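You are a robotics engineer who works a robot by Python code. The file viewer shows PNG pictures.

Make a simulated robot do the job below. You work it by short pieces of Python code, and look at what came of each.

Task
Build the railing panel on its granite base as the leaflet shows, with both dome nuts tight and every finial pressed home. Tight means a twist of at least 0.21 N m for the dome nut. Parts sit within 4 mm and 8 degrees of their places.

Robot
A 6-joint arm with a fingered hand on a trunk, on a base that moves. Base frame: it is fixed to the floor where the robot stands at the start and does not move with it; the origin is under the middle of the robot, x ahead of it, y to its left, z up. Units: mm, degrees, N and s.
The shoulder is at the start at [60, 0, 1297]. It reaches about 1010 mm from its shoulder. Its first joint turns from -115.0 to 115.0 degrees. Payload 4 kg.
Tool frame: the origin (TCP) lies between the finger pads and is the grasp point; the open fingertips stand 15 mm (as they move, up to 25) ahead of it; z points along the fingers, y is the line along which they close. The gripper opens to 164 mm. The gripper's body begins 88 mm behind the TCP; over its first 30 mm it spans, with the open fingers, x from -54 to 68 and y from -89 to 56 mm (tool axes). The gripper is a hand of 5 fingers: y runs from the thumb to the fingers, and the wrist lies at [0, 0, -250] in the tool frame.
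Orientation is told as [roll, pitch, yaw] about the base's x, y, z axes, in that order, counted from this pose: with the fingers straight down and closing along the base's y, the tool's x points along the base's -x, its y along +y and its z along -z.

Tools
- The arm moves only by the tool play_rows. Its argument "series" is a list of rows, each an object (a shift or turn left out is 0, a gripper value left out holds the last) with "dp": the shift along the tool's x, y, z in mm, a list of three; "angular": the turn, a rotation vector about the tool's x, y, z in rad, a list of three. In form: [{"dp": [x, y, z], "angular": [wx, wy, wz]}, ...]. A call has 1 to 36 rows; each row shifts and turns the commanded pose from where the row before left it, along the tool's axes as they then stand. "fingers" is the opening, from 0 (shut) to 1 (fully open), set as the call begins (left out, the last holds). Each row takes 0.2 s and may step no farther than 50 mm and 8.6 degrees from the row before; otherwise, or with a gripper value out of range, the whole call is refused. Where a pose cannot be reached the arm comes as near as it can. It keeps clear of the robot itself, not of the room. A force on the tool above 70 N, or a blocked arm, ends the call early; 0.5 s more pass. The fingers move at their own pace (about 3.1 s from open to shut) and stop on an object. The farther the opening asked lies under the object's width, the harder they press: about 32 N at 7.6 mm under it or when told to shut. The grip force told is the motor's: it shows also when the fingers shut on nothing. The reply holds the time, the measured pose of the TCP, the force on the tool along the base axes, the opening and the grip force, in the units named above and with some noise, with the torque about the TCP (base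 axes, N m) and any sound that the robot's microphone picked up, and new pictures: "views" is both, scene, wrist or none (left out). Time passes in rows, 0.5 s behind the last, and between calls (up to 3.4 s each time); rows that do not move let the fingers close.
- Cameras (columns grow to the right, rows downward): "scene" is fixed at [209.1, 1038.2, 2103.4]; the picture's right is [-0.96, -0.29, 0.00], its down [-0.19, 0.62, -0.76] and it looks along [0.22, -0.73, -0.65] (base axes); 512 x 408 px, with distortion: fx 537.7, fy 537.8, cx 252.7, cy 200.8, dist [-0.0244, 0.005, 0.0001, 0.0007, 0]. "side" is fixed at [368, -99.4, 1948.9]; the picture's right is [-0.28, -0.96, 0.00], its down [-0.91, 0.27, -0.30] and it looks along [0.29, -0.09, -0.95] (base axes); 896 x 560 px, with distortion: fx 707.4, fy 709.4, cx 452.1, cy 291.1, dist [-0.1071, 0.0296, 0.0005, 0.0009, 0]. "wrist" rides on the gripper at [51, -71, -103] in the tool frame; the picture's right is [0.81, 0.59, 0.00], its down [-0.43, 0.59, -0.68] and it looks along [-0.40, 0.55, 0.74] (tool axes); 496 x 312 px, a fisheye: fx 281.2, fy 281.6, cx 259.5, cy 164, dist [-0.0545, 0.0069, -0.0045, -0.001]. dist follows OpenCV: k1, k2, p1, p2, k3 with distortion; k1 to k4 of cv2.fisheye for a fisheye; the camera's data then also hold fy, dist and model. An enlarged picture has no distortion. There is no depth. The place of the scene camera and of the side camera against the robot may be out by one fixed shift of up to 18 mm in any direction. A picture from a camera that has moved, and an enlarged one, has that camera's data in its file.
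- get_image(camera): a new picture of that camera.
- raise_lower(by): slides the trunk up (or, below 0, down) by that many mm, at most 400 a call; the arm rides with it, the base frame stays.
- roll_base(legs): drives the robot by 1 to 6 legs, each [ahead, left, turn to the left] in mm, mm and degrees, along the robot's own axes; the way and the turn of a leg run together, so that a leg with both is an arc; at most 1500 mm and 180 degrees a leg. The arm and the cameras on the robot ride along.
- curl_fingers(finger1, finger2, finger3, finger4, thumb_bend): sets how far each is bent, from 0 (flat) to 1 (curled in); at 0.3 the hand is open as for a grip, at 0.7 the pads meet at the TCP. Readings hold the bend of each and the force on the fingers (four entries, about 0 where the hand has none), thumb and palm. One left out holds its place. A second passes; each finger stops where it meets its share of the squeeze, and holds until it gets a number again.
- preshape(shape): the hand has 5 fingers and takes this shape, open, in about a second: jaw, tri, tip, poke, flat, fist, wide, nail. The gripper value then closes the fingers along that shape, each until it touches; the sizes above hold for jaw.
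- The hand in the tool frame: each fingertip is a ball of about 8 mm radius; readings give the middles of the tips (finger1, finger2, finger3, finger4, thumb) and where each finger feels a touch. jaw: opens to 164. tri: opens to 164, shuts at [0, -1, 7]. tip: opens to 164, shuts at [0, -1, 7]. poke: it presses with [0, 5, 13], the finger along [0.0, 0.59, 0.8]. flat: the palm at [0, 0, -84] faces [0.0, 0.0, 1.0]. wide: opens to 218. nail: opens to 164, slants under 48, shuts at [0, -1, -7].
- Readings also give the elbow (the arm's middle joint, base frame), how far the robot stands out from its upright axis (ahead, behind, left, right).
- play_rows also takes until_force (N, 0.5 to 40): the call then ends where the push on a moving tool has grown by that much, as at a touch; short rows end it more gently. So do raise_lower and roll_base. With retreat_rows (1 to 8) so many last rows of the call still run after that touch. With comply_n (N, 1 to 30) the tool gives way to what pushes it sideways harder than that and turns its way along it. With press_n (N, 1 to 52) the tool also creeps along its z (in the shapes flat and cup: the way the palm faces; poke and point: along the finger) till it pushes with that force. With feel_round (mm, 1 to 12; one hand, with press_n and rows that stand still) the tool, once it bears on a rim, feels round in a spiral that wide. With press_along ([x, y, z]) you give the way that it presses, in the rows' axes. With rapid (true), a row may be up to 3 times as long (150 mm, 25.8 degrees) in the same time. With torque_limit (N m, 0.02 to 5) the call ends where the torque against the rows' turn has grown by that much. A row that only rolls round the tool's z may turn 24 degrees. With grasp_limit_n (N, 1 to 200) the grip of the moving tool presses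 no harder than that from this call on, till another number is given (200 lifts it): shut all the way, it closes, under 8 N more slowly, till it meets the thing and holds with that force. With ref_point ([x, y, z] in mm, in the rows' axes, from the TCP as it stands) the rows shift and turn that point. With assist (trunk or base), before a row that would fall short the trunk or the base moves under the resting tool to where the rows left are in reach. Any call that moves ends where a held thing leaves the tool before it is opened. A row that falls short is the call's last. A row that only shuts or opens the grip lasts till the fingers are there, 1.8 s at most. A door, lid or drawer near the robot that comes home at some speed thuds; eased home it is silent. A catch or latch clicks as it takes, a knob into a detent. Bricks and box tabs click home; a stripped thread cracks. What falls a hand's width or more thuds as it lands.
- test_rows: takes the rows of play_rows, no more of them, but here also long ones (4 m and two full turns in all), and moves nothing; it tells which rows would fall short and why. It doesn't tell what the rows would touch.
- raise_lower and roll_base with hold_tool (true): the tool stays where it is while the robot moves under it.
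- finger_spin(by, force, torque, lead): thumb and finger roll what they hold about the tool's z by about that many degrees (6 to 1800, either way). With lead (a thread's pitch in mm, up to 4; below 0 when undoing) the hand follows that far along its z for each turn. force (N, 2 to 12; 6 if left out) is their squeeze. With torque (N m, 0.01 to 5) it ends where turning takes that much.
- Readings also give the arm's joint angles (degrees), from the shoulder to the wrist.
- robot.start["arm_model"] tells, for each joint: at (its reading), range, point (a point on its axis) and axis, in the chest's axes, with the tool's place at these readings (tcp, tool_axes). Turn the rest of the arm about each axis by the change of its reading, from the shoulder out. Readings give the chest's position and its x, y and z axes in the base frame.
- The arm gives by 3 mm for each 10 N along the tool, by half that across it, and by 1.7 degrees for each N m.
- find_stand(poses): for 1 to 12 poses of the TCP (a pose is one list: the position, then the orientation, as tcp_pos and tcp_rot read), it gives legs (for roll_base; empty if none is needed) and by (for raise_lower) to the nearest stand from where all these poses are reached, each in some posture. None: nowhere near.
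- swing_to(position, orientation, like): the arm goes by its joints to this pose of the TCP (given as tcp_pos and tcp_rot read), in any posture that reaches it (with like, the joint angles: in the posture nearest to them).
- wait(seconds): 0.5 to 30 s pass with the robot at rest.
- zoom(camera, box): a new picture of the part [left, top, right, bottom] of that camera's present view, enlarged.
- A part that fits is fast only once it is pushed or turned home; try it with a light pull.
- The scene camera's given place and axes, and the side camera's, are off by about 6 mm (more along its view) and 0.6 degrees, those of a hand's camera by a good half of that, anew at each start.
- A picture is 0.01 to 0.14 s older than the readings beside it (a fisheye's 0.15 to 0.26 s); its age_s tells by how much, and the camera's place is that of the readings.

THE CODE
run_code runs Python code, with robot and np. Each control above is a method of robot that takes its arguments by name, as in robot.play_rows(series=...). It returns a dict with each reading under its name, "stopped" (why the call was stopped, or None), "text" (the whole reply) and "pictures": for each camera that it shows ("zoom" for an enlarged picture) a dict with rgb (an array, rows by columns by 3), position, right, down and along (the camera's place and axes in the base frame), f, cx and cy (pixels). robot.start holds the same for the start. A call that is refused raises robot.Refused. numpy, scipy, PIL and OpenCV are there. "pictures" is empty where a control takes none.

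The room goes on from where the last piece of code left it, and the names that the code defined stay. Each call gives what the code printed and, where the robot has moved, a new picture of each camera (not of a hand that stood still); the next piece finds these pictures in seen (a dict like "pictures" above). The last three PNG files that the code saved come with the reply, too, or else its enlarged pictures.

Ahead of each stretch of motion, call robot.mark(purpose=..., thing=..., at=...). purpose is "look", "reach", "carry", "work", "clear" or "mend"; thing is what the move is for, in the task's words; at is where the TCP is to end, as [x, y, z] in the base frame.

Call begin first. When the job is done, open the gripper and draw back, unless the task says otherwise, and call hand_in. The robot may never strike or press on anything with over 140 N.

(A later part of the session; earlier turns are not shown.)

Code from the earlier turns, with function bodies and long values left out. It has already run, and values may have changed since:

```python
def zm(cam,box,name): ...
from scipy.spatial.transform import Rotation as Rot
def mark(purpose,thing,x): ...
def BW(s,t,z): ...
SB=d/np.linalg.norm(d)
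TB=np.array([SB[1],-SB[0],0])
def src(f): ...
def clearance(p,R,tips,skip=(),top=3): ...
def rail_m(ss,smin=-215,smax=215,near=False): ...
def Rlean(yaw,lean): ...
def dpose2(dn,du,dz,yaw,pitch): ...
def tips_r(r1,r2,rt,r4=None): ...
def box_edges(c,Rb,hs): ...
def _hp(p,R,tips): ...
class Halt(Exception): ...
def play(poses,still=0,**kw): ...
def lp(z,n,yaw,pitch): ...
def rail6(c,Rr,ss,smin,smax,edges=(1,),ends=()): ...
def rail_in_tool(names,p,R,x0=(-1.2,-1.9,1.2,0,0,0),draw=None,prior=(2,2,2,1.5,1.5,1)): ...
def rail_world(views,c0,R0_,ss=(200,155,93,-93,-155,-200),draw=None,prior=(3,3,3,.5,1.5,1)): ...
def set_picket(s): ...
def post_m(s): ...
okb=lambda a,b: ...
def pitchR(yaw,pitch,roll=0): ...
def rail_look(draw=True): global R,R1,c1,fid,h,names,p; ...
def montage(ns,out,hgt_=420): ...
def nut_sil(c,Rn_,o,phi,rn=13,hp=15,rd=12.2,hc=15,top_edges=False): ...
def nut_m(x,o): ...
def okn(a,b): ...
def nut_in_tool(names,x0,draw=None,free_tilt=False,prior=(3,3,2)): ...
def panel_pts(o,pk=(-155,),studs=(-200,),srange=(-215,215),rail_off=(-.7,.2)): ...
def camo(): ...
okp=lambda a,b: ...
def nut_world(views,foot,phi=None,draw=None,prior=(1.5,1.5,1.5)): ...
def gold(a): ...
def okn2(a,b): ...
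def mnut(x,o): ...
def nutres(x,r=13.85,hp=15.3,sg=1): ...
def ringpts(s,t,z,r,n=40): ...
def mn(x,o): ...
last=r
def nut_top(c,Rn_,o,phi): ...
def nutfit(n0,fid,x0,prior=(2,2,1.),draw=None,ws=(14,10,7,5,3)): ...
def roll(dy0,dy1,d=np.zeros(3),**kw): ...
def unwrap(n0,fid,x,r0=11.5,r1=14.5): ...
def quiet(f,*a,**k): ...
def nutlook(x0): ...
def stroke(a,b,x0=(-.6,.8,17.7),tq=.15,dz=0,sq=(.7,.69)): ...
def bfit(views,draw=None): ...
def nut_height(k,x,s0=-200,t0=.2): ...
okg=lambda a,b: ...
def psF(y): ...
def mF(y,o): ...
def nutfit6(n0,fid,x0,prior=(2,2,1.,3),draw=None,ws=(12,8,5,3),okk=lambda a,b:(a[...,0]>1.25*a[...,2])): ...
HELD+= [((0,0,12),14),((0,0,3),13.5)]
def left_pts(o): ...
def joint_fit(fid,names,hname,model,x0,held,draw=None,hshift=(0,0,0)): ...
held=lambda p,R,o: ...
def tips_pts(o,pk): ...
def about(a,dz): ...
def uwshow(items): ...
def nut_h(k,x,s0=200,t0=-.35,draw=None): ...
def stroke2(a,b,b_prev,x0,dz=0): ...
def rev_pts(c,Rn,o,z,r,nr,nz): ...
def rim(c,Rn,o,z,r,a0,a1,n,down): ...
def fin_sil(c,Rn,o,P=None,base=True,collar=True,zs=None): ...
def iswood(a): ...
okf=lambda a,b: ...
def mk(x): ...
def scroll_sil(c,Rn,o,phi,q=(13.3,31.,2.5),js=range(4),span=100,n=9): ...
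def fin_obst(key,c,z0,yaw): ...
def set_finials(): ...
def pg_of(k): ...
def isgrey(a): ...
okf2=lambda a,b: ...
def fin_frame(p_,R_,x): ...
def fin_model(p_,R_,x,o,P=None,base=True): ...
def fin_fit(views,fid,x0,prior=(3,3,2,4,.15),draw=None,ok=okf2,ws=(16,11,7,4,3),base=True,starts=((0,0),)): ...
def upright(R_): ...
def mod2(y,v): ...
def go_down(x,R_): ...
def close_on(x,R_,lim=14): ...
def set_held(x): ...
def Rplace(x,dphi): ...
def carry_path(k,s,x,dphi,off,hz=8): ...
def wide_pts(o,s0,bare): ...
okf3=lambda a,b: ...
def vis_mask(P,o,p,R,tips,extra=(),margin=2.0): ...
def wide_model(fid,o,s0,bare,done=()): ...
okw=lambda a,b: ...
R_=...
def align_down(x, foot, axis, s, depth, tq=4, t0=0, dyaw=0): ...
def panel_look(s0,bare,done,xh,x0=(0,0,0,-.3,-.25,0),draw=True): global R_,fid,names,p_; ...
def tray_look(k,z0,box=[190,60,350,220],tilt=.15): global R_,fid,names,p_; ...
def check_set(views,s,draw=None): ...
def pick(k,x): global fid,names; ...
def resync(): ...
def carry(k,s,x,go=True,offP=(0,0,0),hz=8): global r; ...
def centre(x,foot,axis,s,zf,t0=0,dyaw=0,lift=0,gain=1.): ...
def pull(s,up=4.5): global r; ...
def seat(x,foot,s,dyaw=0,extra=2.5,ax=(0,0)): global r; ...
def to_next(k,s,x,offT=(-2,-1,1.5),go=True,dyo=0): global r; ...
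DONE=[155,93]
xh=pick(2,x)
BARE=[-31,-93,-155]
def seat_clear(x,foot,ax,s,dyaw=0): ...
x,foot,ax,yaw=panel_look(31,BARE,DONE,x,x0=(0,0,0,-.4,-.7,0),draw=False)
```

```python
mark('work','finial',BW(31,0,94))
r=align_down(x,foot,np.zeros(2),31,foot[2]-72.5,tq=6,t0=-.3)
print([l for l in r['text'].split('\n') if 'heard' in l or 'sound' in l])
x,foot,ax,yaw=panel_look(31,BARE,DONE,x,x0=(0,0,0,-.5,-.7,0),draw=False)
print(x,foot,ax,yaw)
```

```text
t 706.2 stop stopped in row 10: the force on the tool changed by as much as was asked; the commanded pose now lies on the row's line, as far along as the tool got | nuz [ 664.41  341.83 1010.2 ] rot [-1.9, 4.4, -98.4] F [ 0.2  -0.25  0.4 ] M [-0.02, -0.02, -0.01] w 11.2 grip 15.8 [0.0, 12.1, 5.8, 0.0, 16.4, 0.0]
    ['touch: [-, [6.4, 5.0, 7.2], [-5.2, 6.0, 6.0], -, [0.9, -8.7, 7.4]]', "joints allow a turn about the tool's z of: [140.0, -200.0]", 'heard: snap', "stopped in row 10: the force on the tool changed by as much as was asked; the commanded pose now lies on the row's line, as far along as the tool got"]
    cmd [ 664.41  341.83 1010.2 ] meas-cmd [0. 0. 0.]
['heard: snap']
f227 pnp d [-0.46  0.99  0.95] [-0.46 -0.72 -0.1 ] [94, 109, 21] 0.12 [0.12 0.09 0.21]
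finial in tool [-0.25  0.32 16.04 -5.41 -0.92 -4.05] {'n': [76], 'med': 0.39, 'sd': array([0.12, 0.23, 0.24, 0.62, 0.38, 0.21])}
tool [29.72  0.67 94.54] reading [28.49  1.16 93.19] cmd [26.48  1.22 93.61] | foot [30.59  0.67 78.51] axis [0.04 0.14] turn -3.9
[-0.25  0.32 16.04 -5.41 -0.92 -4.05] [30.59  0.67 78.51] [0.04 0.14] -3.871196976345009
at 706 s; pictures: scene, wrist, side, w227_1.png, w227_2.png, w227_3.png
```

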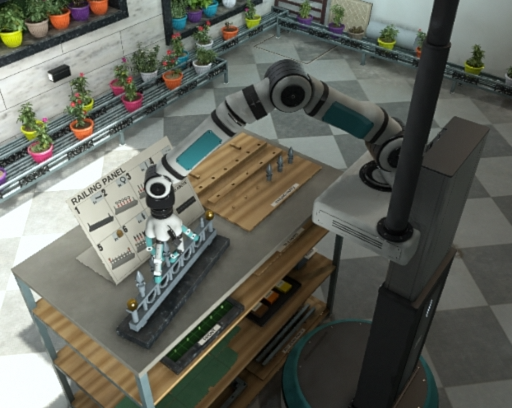

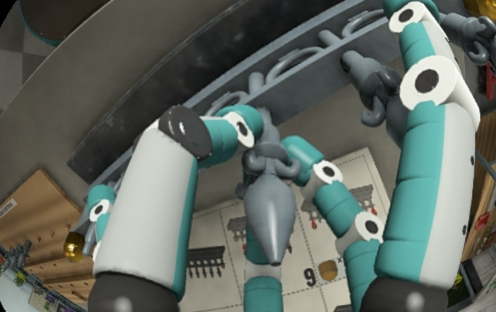

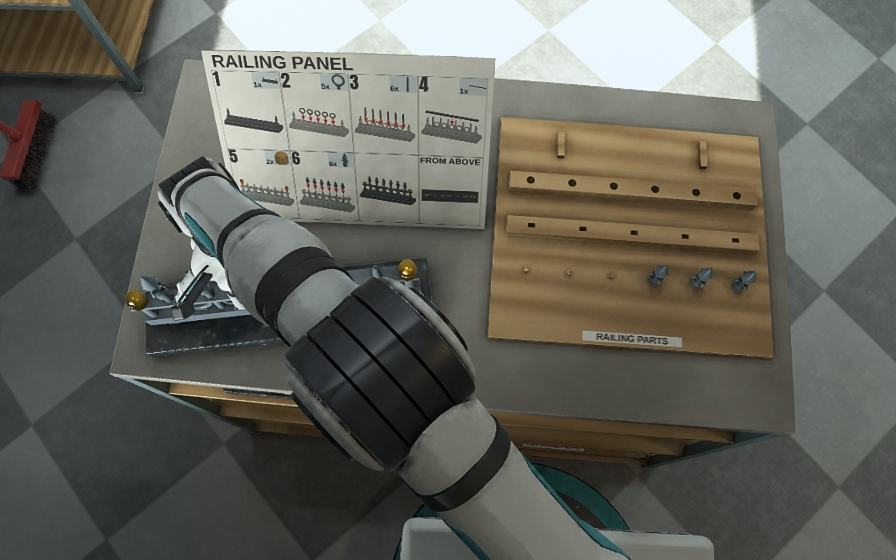

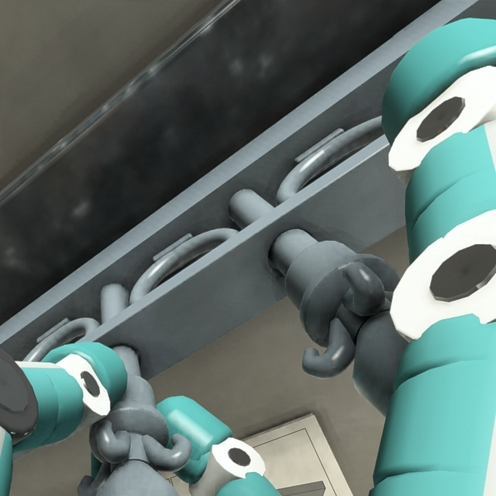

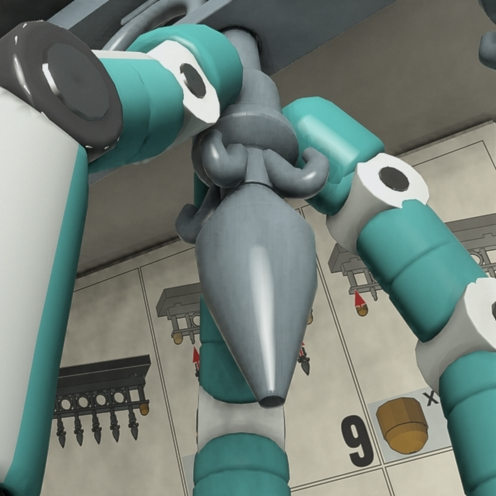

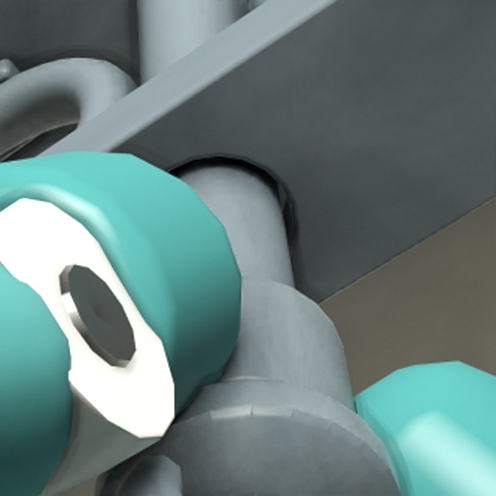

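```python
def pull_seat(s,x):
    global foot,ax,yaw
    pull(s); fz=r['mean_force'][2] if 'mean_force' in r else float([l for l in r['text'].split('\n') if l.startswith('mean force')][0].split(',')[-1].strip(' ]'))
    x,foot,ax,yaw=panel_look(s,BARE,DONE,x,x0=(0,0,0,-.5,-.7,0),draw=False)
    zm('wrist',[230,85,300,155]) if False else None
    print('pull Fz',fz)
    if not (fz<-1.0 and foot[2]>80): print('CHECK: not sure it holds'); return x
    seat(x,foot,s,dyaw=float(np.clip(-yaw+.5,-5,6)),extra=2.3)
    x,foot,ax,yaw=panel_look(s,BARE,DONE,x,x0=(0,0,0,-.5,-.7,0),draw=False)
    return x
x=pull_seat(31,x)
print(x,foot,ax,yaw)
```

```text
t 707.7 stop None | nuz [ 665.15  342.42 1013.  ] rot [-1.9, 4.4, -98.4] F [-0.27 -0.42 -1.1 ] M [-0.03, -0.02, 0.0] w 10.4 grip 11.7 [0.0, 10.7, 2.8, 0.1, 12.6, 0.0]
    ['mean force: [0.1, 0.17, -1.44]', 'touch: [-, [5.6, 6.6, 6.7], [-5.0, 5.5, 7.5], -, [2.5, -8.5, 7.4]]', "joints allow a turn about the tool's z of: [140.0, -200.0]"]
    cmd [ 664.84  339.86 1015.11] meas-cmd [ 0.31  2.56 -2.11]
['wrist_force: [-0.4, -0.3, -1.1]', 'mean force: [0.1, 0.17, -1.44]', 'finger_force: 11.7', 'finger forces: [0.0, 10.7, 2.8, 0.1, 12.6, 0.0]']
f228 pnp d [-1.53  0.29  0.71] [-0.67 -0.76 -0.14] [92, 109, 22] 0.13 [0.12 0.1  0.2 ]
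finial in tool [-0.37  0.69 16.92 -5.44 -0.98 -3.67] {'n': [75], 'med': 0.3, 'sd': array([0.11, 0.2 , 0.23, 0.54, 0.33, 0.18])}
tool [29.97 -0.13 97.88] reading [28.94  1.99 95.99] cmd [26.48  1.22 98.11] | foot [30.73  0.23 80.97] axis [-0.14  0.06] turn -4.0
pull Fz -1.44
t 709.2 stop None | nuz [ 665.74  343.71 1010.4 ] rot [-1.8, 4.5, -93.9] F [-0.02 -1.08  1.6 ] M [-0.01, -0.01, 0.0] w 11.4 grip 11.3 [0.0, 11.2, 2.9, 0.0, 13.1, 0.0]
    ['mean force: [0.0, -0.01, 1.12]', 'touch: [-, [6.5, 6.5, 7.5], [-4.0, 6.1, 7.0], -, [1.5, -9.3, 7.2]]', "joints allow a turn about the tool's z of: [140.0, -200.0]"]
    cmd [ 664.73  340.02 1009.54] meas-cmd [1.01 3.69 0.86]
['mean force: [0.0, -0.01, 1.12]']
f229 pnp d [-2.35 -0.79  1.95] [-0.26 -0.89 -0.09] [97, 106, 19] 0.19 [0.11 0.1  0.18]
finial in tool [-0.46  0.65 16.73 -5.96 -0.73 -4.34] {'n': [69], 'med': 0.26, 'sd': array([0.13, 0.24, 0.28, 0.61, 0.42, 0.22])}
tool [30.17 -0.6  95.93] reading [30.09  2.81 93.39] cmd [26.65  1.13 92.54] | foot [31.01 -0.29 79.2 ] axis [0.04 0.13] turn 0.1
[-0.46  0.65 16.73 -5.96 -0.73 -4.34] [31.01 -0.29 79.2 ] [0.04 0.13] 0.05691462868113515
at 709 s; pictures: scene, wrist, side, w229_1.png, w229_2.png, w229_3.png
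```

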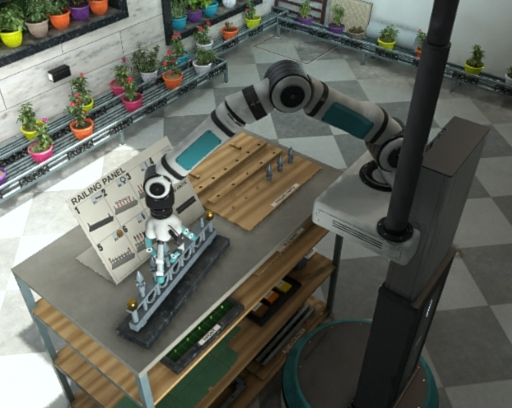

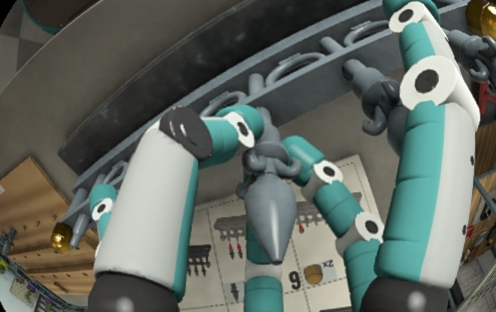

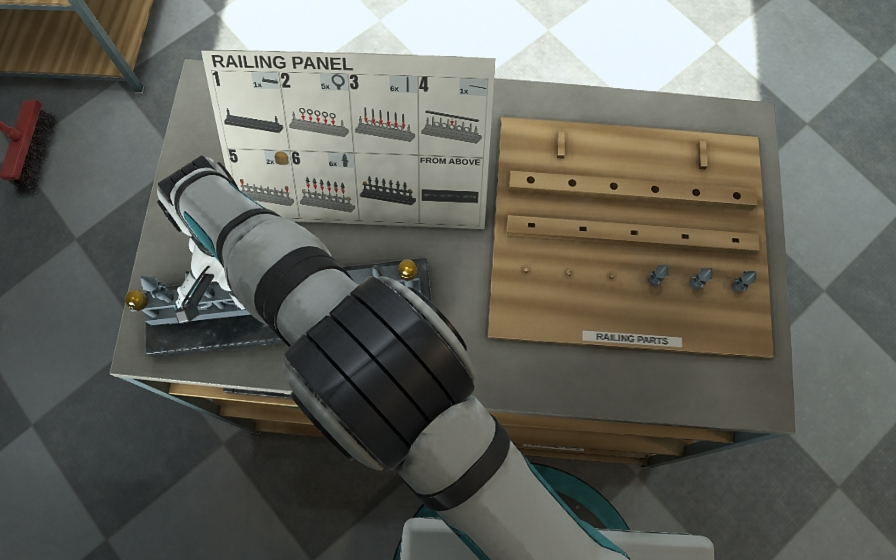

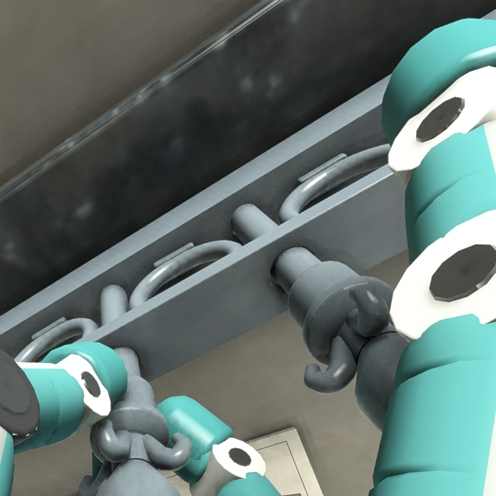

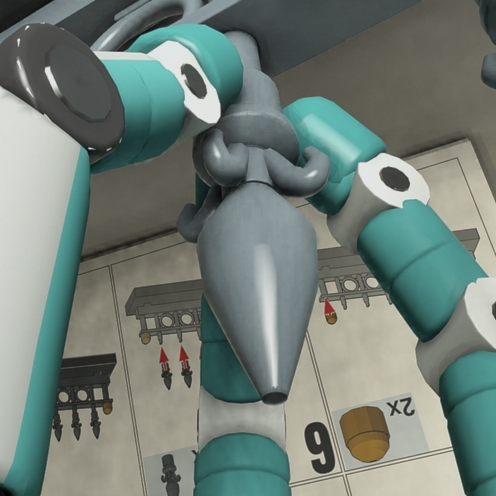

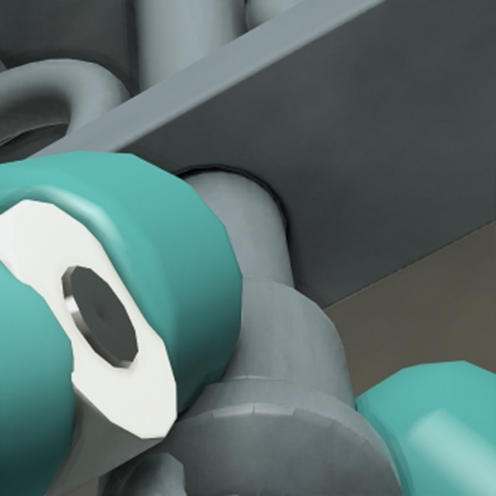

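```python
resync()
to_next(3,31,x,offT=(-1,-.5,2.5),go=True,dyo=-2)
DONE=[155,93,31]
x=tray_look(3,60)
```

```text
[(2, 'top3a', 8.9), (3, 'top3a', 8.9), (4, 'top3a', 9.0), (5, 'top3s2', 6.0), (6, 'top3s2', 8.2), (7, 'top3c', 10.9), (8, 'top3c', 20.2), (9, 'top3d', 36.8), (10, 'top3d', 40.9), (11, 'set-155', 40.5), (12, 'nutR', 37.7), (13, 'nutR', 38.3), (14, 'nutR', 54.6), (15, 'nutR', 47.6), (16, 'nutR', 64.2), (17, 'nutR', 97.6), (18, 'fin4d', 94.4), (19, 'fin4d', 80.4), (20, 'fin4d', 56.4), (21, 'fin4d', 41.0), (22, 'fin4d', 21.3), (23, 'fin4c', 13.3), (24, 'fin4a', 9.3), (25, 'fin4a', 9.2)]
t 715.0 stop None | nuz [ 754.85 -275.64  913.8 ] rot [-0.4, 0.2, -109.2] F [ 0.28 -0.75 -0.4 ] M [0.02, -0.01, 0.0] w 42.4 grip 0.0 [0.0, 0.0, 0.1, 0.0, 0.1, 0.1]
    ["joints allow a turn about the tool's z of: [190.0, -150.0]"]
    cmd [ 758.4  -272.94  917.2 ] meas-cmd [-3.56 -2.7  -3.4 ]
[[112.8, -36.3, -10.8], [17.8, 23.8, 6.9], [-18.3, 23.7, 6.8], [-107.9, -34.7, -6.0], [0.1, -29.8, 7.4]]
finial in tool [ 1.41  4.79 55.34 -1.17 -0.07 -0.13] {'n': [93], 'med': 0.24, 'sd': array([0.09, 0.12, 0.22, 0.48, 0.11, 0.09])}
at 715 s; pictures: scene, wrist, side, w230_0.png, o1.png
```

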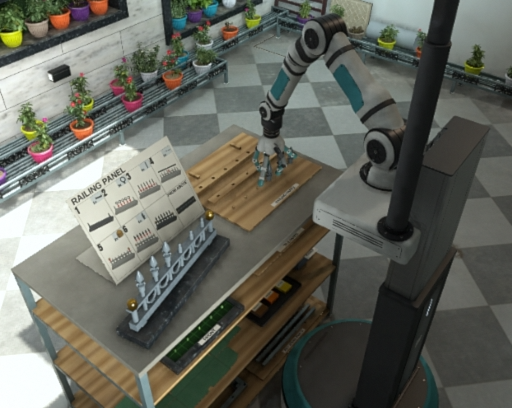

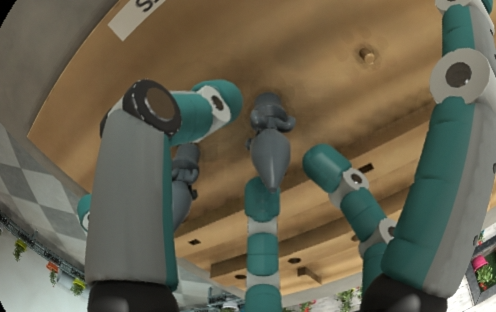

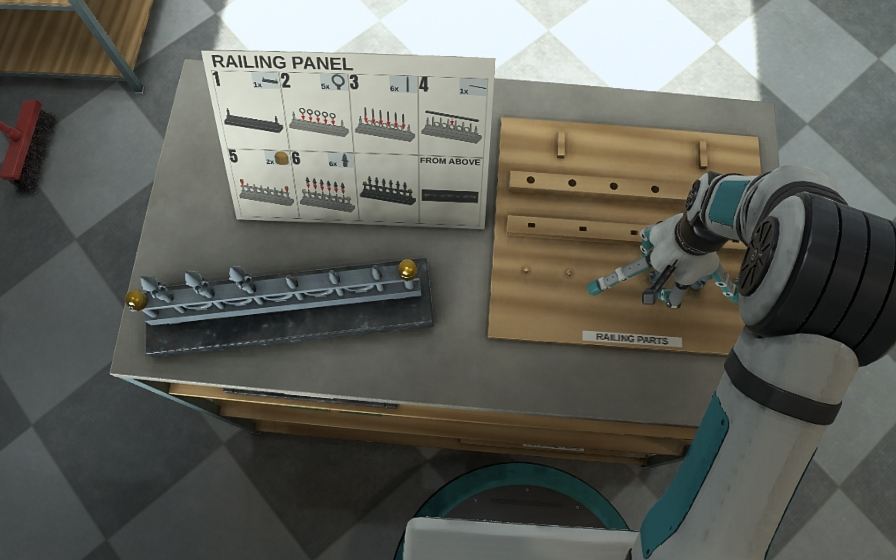

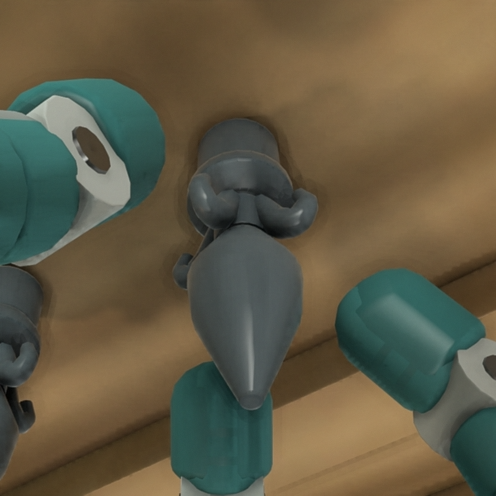

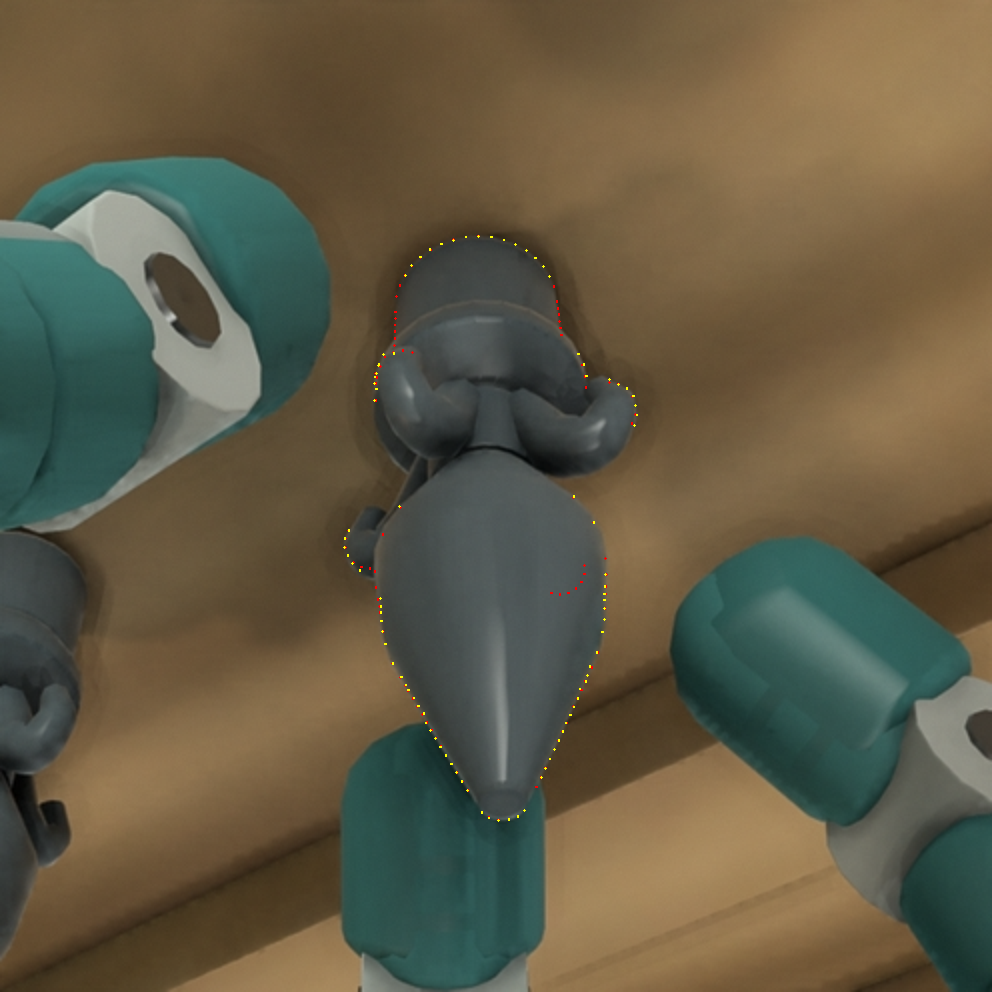

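```python
x1=x.copy(); x1[2]-=1.3
xh=pick(3,x1)
print(xh)
carry(3,-31,xh,go=False,hz=10)
```

```text
t 717.1 stop None | nuz [ 760.8  -271.58  877.  ] rot [-0.4, 0.2, -109.3] F [-0.73 -0.06  0.1 ] M [0.02, 0.0, 0.03] w 42.4 grip 0.0 [0.1, 0.0, 0.0, 0.1, 0.0, 0.0]
    ["joints allow a turn about the tool's z of: [190.0, -150.0]"]
    cmd [ 762.79 -270.73  880.16] meas-cmd [-1.99 -0.85 -3.16]
finial in tool [-1.98 -0.43 19.09 -0.67 -0.25 -0.16] {'n': [90], 'med': 0.41, 'sd': array([0.09, 0.12, 0.14, 0.51, 0.12, 0.1 ])}
t 719.0 stop None | nuz [ 760.73 -273.96  875.6 ] rot [-0.4, 0.2, -109.2] F [-0.67  0.92 -0.2 ] M [0.04, -0.03, 0.0] w 13.5 grip 11.4 [0.0, 6.4, 5.6, 0.1, 11.1, 0.1]
    ['mean force: [-0.22, 0.23, 0.14]', 'touch: [-, [6.1, 7.9, 6.4], [-5.5, 7.1, 5.0], -, [0.7, -9.1, 6.0]]', "joints allow a turn about the tool's z of: [190.0, -150.0]"]
    cmd [ 762.09 -272.12  878.07] meas-cmd [-1.36 -1.84 -2.47]
[[105.8, -33.6, -5.2], [8.1, 12.4, 7.0], [-7.6, 12.2, 6.8], [-104.4, -33.4, -2.6], [-1.0, -14.0, 6.2]] [None, [6.1, 7.9, 6.4], [-5.5, 7.1, 5.0], None, [0.7, -9.1, 6.0]]
finial in tool [-0.57  1.21 17.56 -1.75 -0.53 -0.89] {'n': [75], 'med': 0.29, 'sd': array([0.1 , 0.22, 0.23, 0.69, 0.31, 0.21])}
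[-0.57  1.21 17.56 -1.75 -0.53 -0.89]
[(0, 'fin5a', 0.7), (1, 'fin5c', 3.2), (2, 'fin5d', 9.8), (3, 'fin5d', 22.2), (4, 'fin5d', 35.7), (5, 'fin5d', 63.0), (6, 'fin5d', 102.0), (7, 'nutR', 122.1), (8, 'nutR', 87.6), (9, 'nutR', 63.8), (10, 'nutR', 55.6), (11, 'nutR', 40.1), (12, 'nutR', 28.5), (13, 'set-155', 25.4), (14, 'set-93', 27.3), (15, 'set-93', 24.9), (16, 'top3a', 20.3), (17, 'top3c', 19.7), (18, 'top3d', 17.5), (19, 'top3d', 16.5)]
20 [(2, 'fin5s2', 9.6), (2, 'fin5d', 9.8), (2, 'fin5d', 18.0)] dy 0.7473902590906676
at 719 s; pictures: scene, wrist, side, w231_0.png, w232_0.png, o1.png
```

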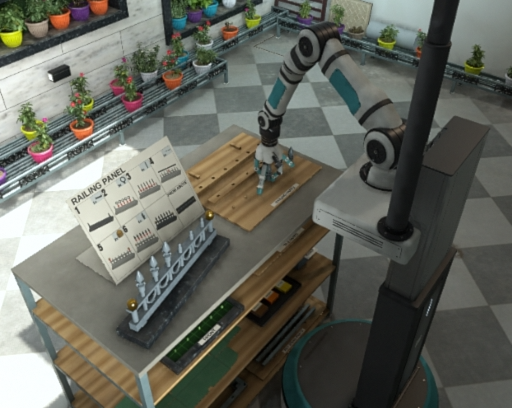

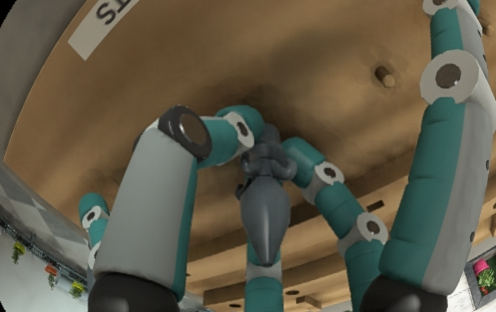

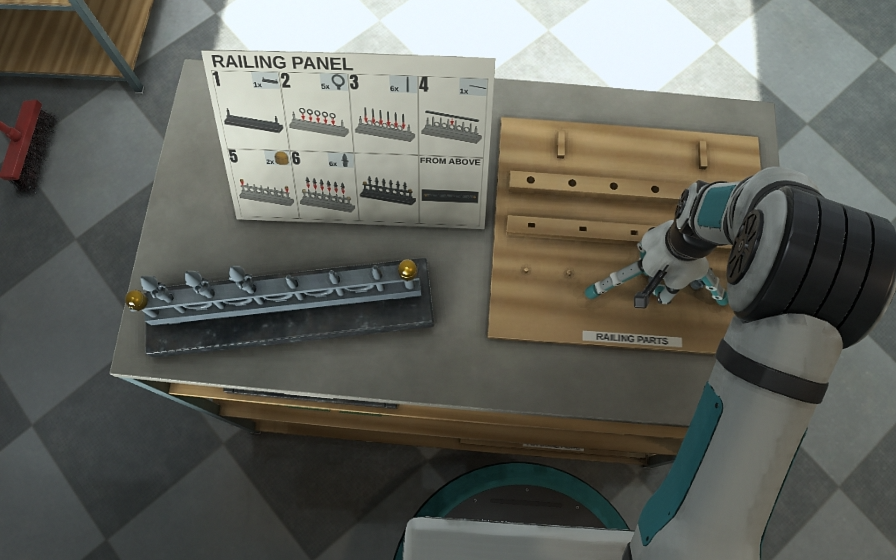

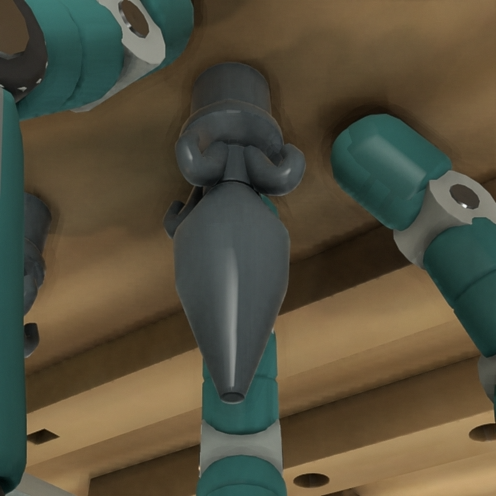

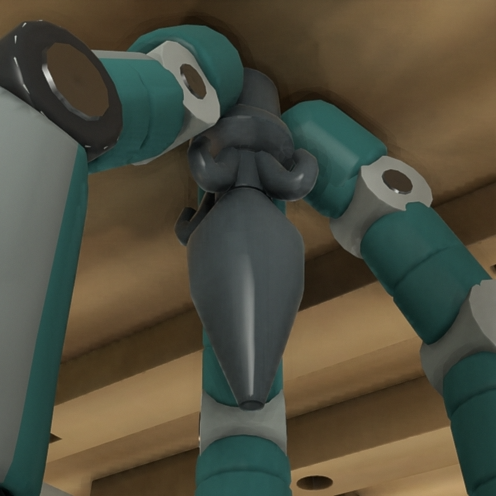

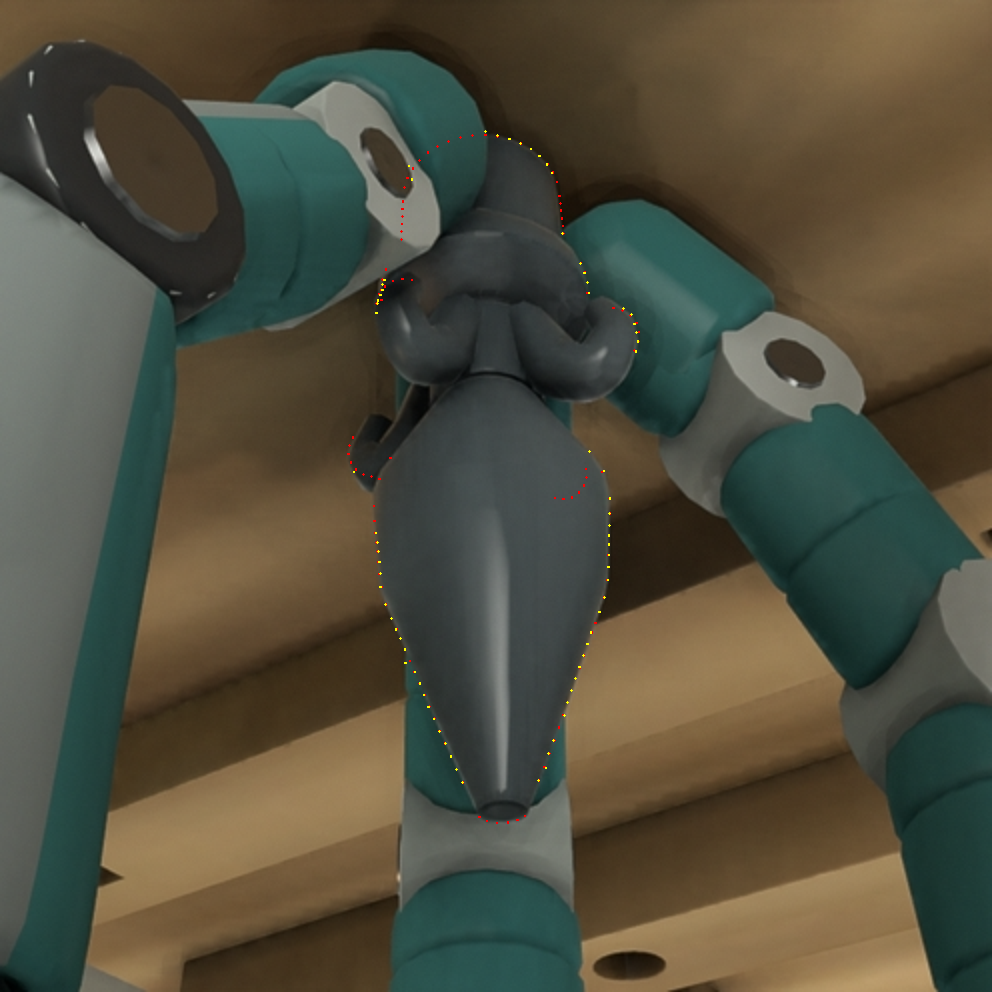

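```python
carry(3,-31,xh,go=True,hz=10)
HELD.clear(); BARE=[-93,-155]
x,foot,ax,yaw=panel_look(-31,BARE,DONE,xh,x0=(0,0,0,-.4,-.7,0),draw=True)
print(x,foot,ax,yaw); seat_clear(x,foot,ax,-31,-yaw)
```

```text
[(0, 'fin5a', 0.7), (1, 'fin5c', 3.2), (2, 'fin5d', 9.8), (3, 'fin5d', 22.2), (4, 'fin5d', 35.7), (5, 'fin5d', 63.0), (6, 'fin5d', 102.0), (7, 'nutR', 122.1), (8, 'nutR', 87.6), (9, 'nutR', 63.8), (10, 'nutR', 55.6), (11, 'nutR', 40.1), (12, 'nutR', 28.5), (13, 'set-155', 25.4), (14, 'set-93', 27.3), (15, 'set-93', 24.9), (16, 'top3a', 20.3), (17, 'top3c', 19.7), (18, 'top3d', 17.5), (19, 'top3d', 16.5)]
20 [(2, 'fin5s2', 9.6), (2, 'fin5d', 9.8), (2, 'fin5d', 18.0)] dy 0.7473902590906676
t 723.3 stop None | nuz [ 673.51  283.81 1032.8 ] rot [-0.1, 0.8, -99.5] F [ 0.95  0.04 -0.1 ] M [0.02, -0.01, -0.01] w 13.7 grip 16.2 [0.0, 8.6, 8.1, 0.0, 14.7, 0.0]
    ['touch: [-, [6.1, 6.9, 6.2], [-7.0, 6.6, 5.2], -, [-0.5, -9.4, 5.9]]', "joints allow a turn about the tool's z of: [140.0, -200.0]"]
    cmd [ 673.23  283.24 1034.08] meas-cmd [ 0.27  0.57 -1.28]
[[89.2, -29.4, 5.2], [8.0, 10.9, 6.9], [-9.4, 10.5, 5.4], [-89.1, -29.7, 4.6], [-1.0, -14.0, 6.2]]
f233 pnp d [-0.53 -1.34  0.69] [-0.54 -0.62 -0.09] [105, 129, 23] 0.09 [0.12 0.13 0.22]
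finial in tool [-1.75  1.32 17.39  0.88 -1.45 -2.25] {'n': [81], 'med': 0.22, 'sd': array([0.1 , 0.19, 0.21, 0.58, 0.28, 0.17])}
tool [-30.16  -1.93 117.5 ] reading [-30.2   -0.68 115.79] cmd [-30.72  -1.06 117.07] | foot [-31.81  -0.42 100.11] axis [ 1.92 -2.04] turn 1.1
[-1.75  1.32 17.39  0.88 -1.45 -2.25] [-31.81  -0.42 100.11] [ 1.92 -2.04] 1.0951729751389592
clear at seat [('top3d', 9.5), ('top3c', 11.8), ('top3a', 15.0)]
at 723 s; pictures: scene, wrist, side, p1.png, p2.png, o1.png
```

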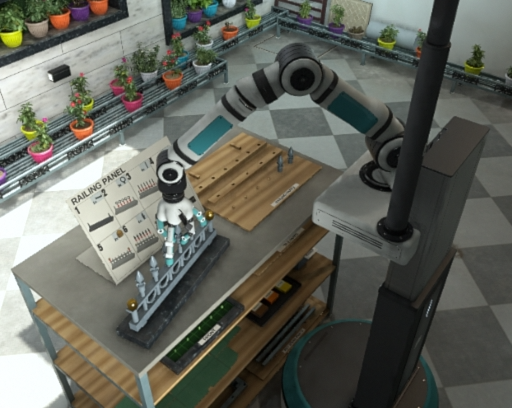

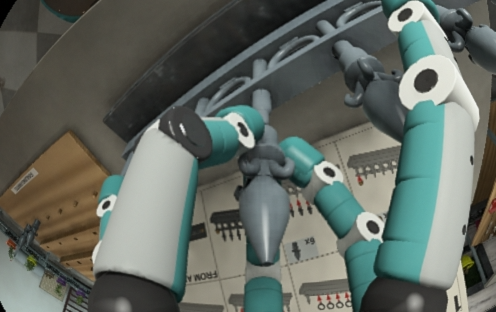

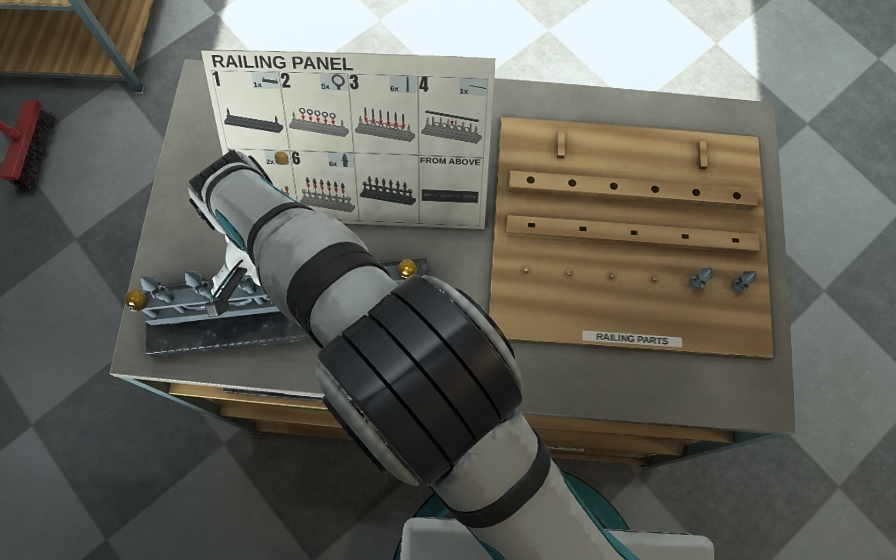

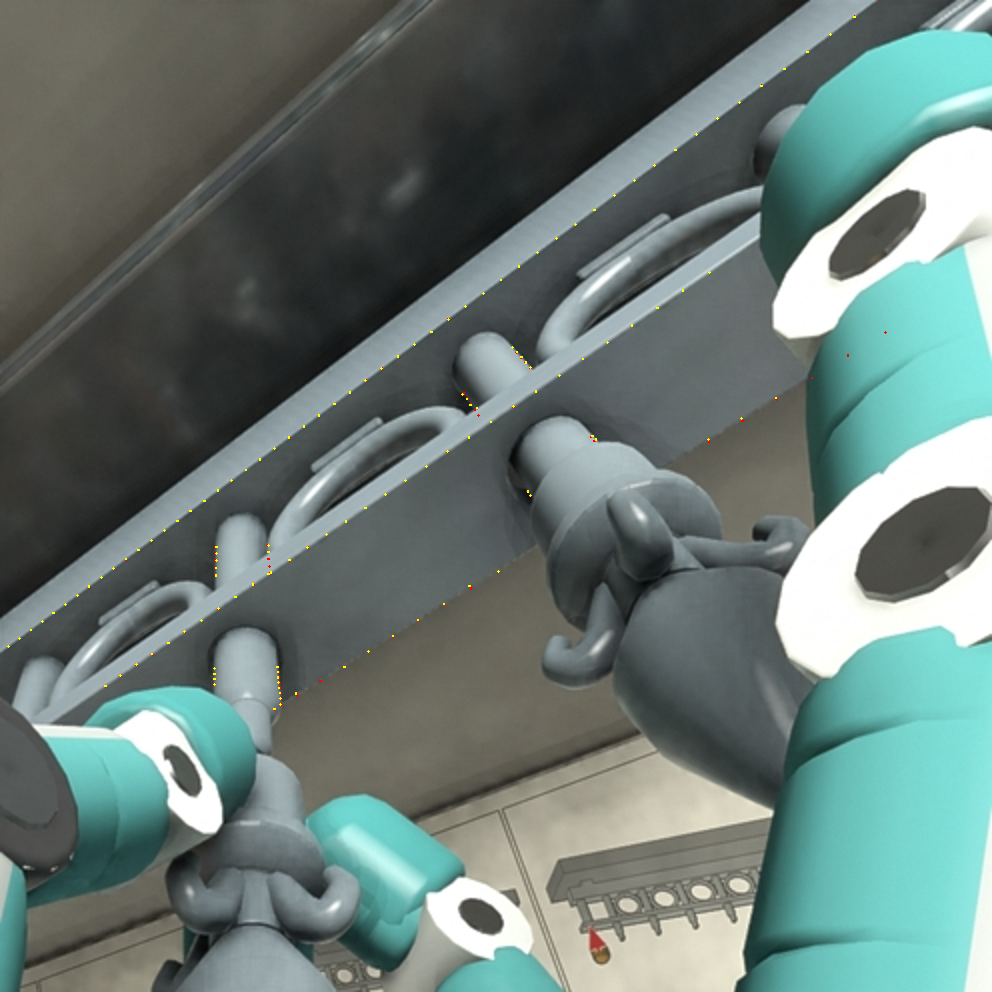

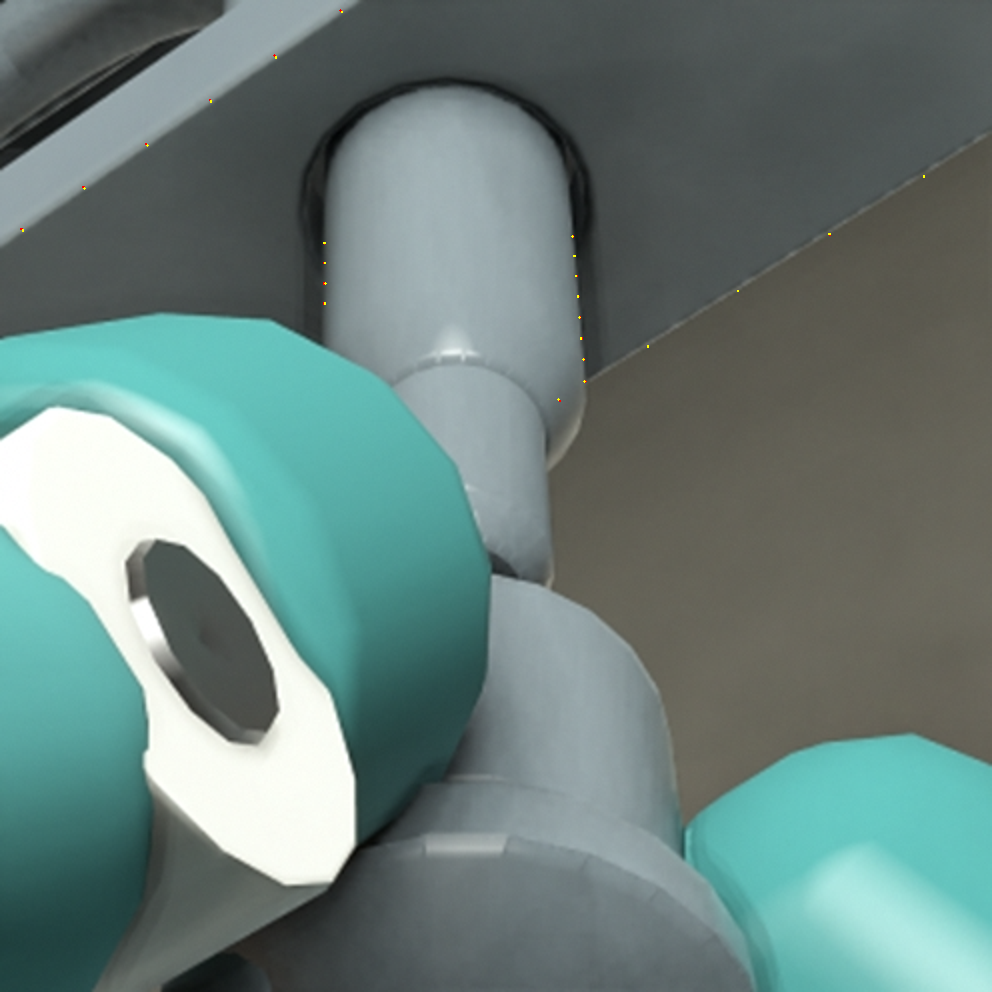

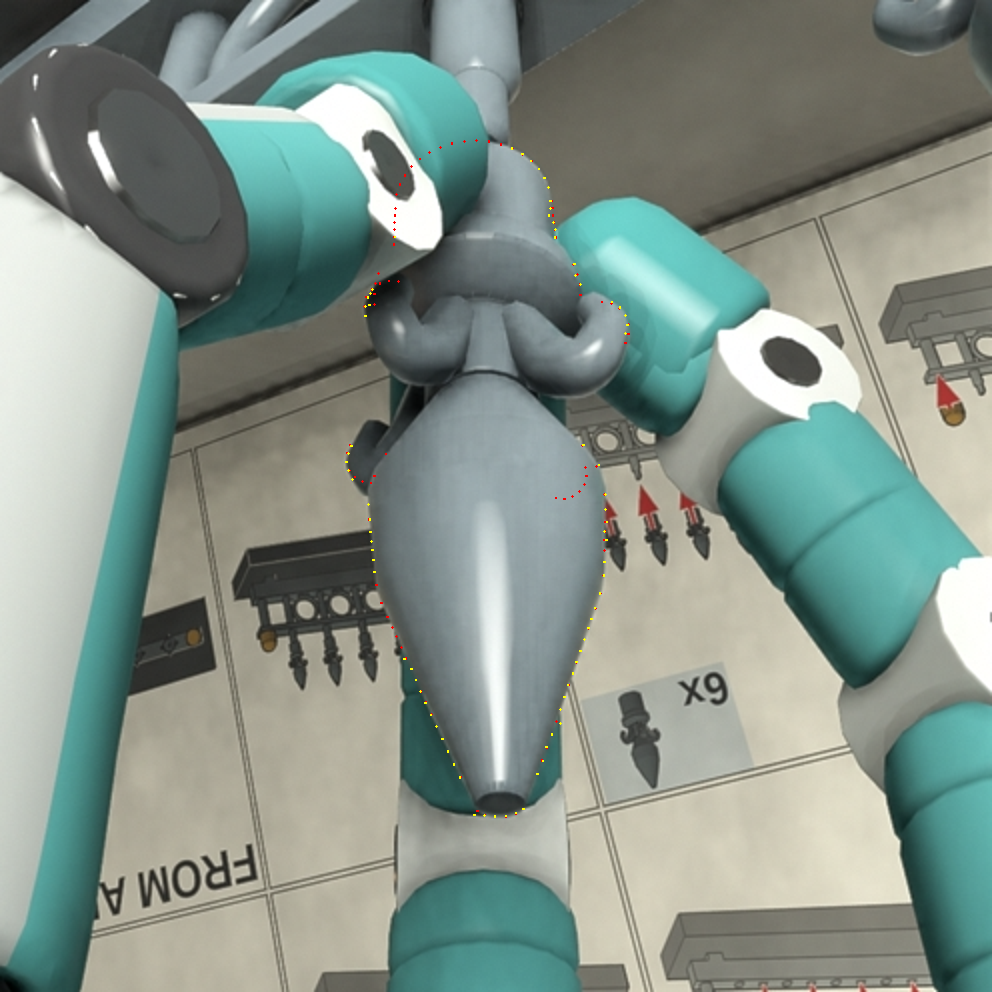

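```python
def put_on(s,x,foot,ax,yaw):
    global r
    mark('carry','finial',BW(s,0,94))
    r=centre(x,foot,ax*.9,s,93,dyaw=float(np.clip(-yaw+1,-2,9)) if abs(yaw-1)>1.5 else 0)
    x,foot,ax,yaw=panel_look(s,BARE,DONE,x,x0=(0,0,0,-.4,-.7,0),draw=False)
    if np.hypot(foot[0]-s,foot[1])>2 or np.linalg.norm(ax)>2 or foot[2]<90.5: print('CHECK: not centred'); return x,foot,ax,yaw
    mark('work','finial',BW(s,0,94))
    r=align_down(x,foot,np.zeros(2),s,foot[2]-72.5,tq=6,t0=-.3)
    print([l for l in r['text'].split('\n') if 'heard' in l])
    return panel_look(s,BARE,DONE,x,x0=(0,0,0,-.5,-.7,0),draw=False)
x,foot,ax,yaw=put_on(-31,x,foot,ax,yaw)
print(x,foot,ax,yaw)
```

```text
t 724.2 stop None | nuz [ 674.52  284.52 1026.6 ] rot [-1.9, 2.4, -99.6] F [-0.41 -0.05 -1.4 ] M [0.02, 0.0, 0.0] w 13.7 grip 16.3 [0.1, 8.6, 8.2, 0.1, 14.6, 0.1]
    ['touch: [-, [5.3, 6.6, 5.9], [-6.6, 6.9, 5.2], -, [-1.1, -9.2, 6.2]]', "joints allow a turn about the tool's z of: [140.0, -200.0]"]
    cmd [ 674.15  283.7  1027.04] meas-cmd [ 0.38  0.82 -0.44]
f234 pnp d [-0.9  -0.31 -1.12] [-0.49 -0.57 -0.16] [98, 116, 19] 0.11 [0.12 0.13 0.24]
finial in tool [-1.79  1.2  17.34  1.04 -1.5  -2.23] {'n': [78], 'med': 0.34, 'sd': array([0.09, 0.19, 0.21, 0.57, 0.27, 0.16])}
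tool [-29.09  -0.8  109.44] reading [-29.7    0.45 109.59] cmd [-30.44  -0.07 110.03] | foot [-30.29   0.02  92.03] axis [ 0.3  -0.23] turn 1.2
t 727.0 stop stopped in row 10: the force on the tool changed by as much as was asked; the commanded pose now lies on the row's line, as far along as the tool got | nuz [ 675.99  284.32 1012.  ] rot [-1.8, 2.4, -99.6] F [0.55 0.53 1.4 ] M [0.02, -0.03, -0.02] w 13.7 grip 15.5 [0.1, 8.7, 9.1, 0.1, 15.6, 0.0]
    ['touch: [-, [4.6, 6.0, 6.4], [-7.0, 6.8, 5.9], -, [-0.7, -8.3, 4.8]]', "joints allow a turn about the tool's z of: [140.0, -200.0]", 'heard: snap', "stopped in row 10: the force on the tool changed by as much as was asked; the commanded pose now lies on the row's line, as far along as the tool got"]
    cmd [ 675.99  284.32 1012.  ] meas-cmd [0. 0. 0.]
['heard: snap']
f235 pnp d [-1.46 -0.63  1.09] [-0.3  -0.83 -0.01] [85, 99, 16] 0.12 [0.13 0.15 0.2 ]
finial in tool [-2.47  1.08 16.69  4.87 -1.51 -2.29] {'n': [77], 'med': 0.32, 'sd': array([0.12, 0.26, 0.23, 0.51, 0.37, 0.21])}
tool [-29.48  -0.66  95.96] reading [-30.17   1.85  94.99] cmd [-30.9    1.33  95.43] | foot [-31.28   0.13  79.17] axis [ 0.02 -0.49] turn 5.2
[-2.47  1.08 16.69  4.87 -1.51 -2.29] [-31.28   0.13  79.17] [ 0.02 -0.49] 5.163712033317782
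at 727 s; pictures: scene, wrist, side, w235_1.png, w235_2.png, w235_3.png
```

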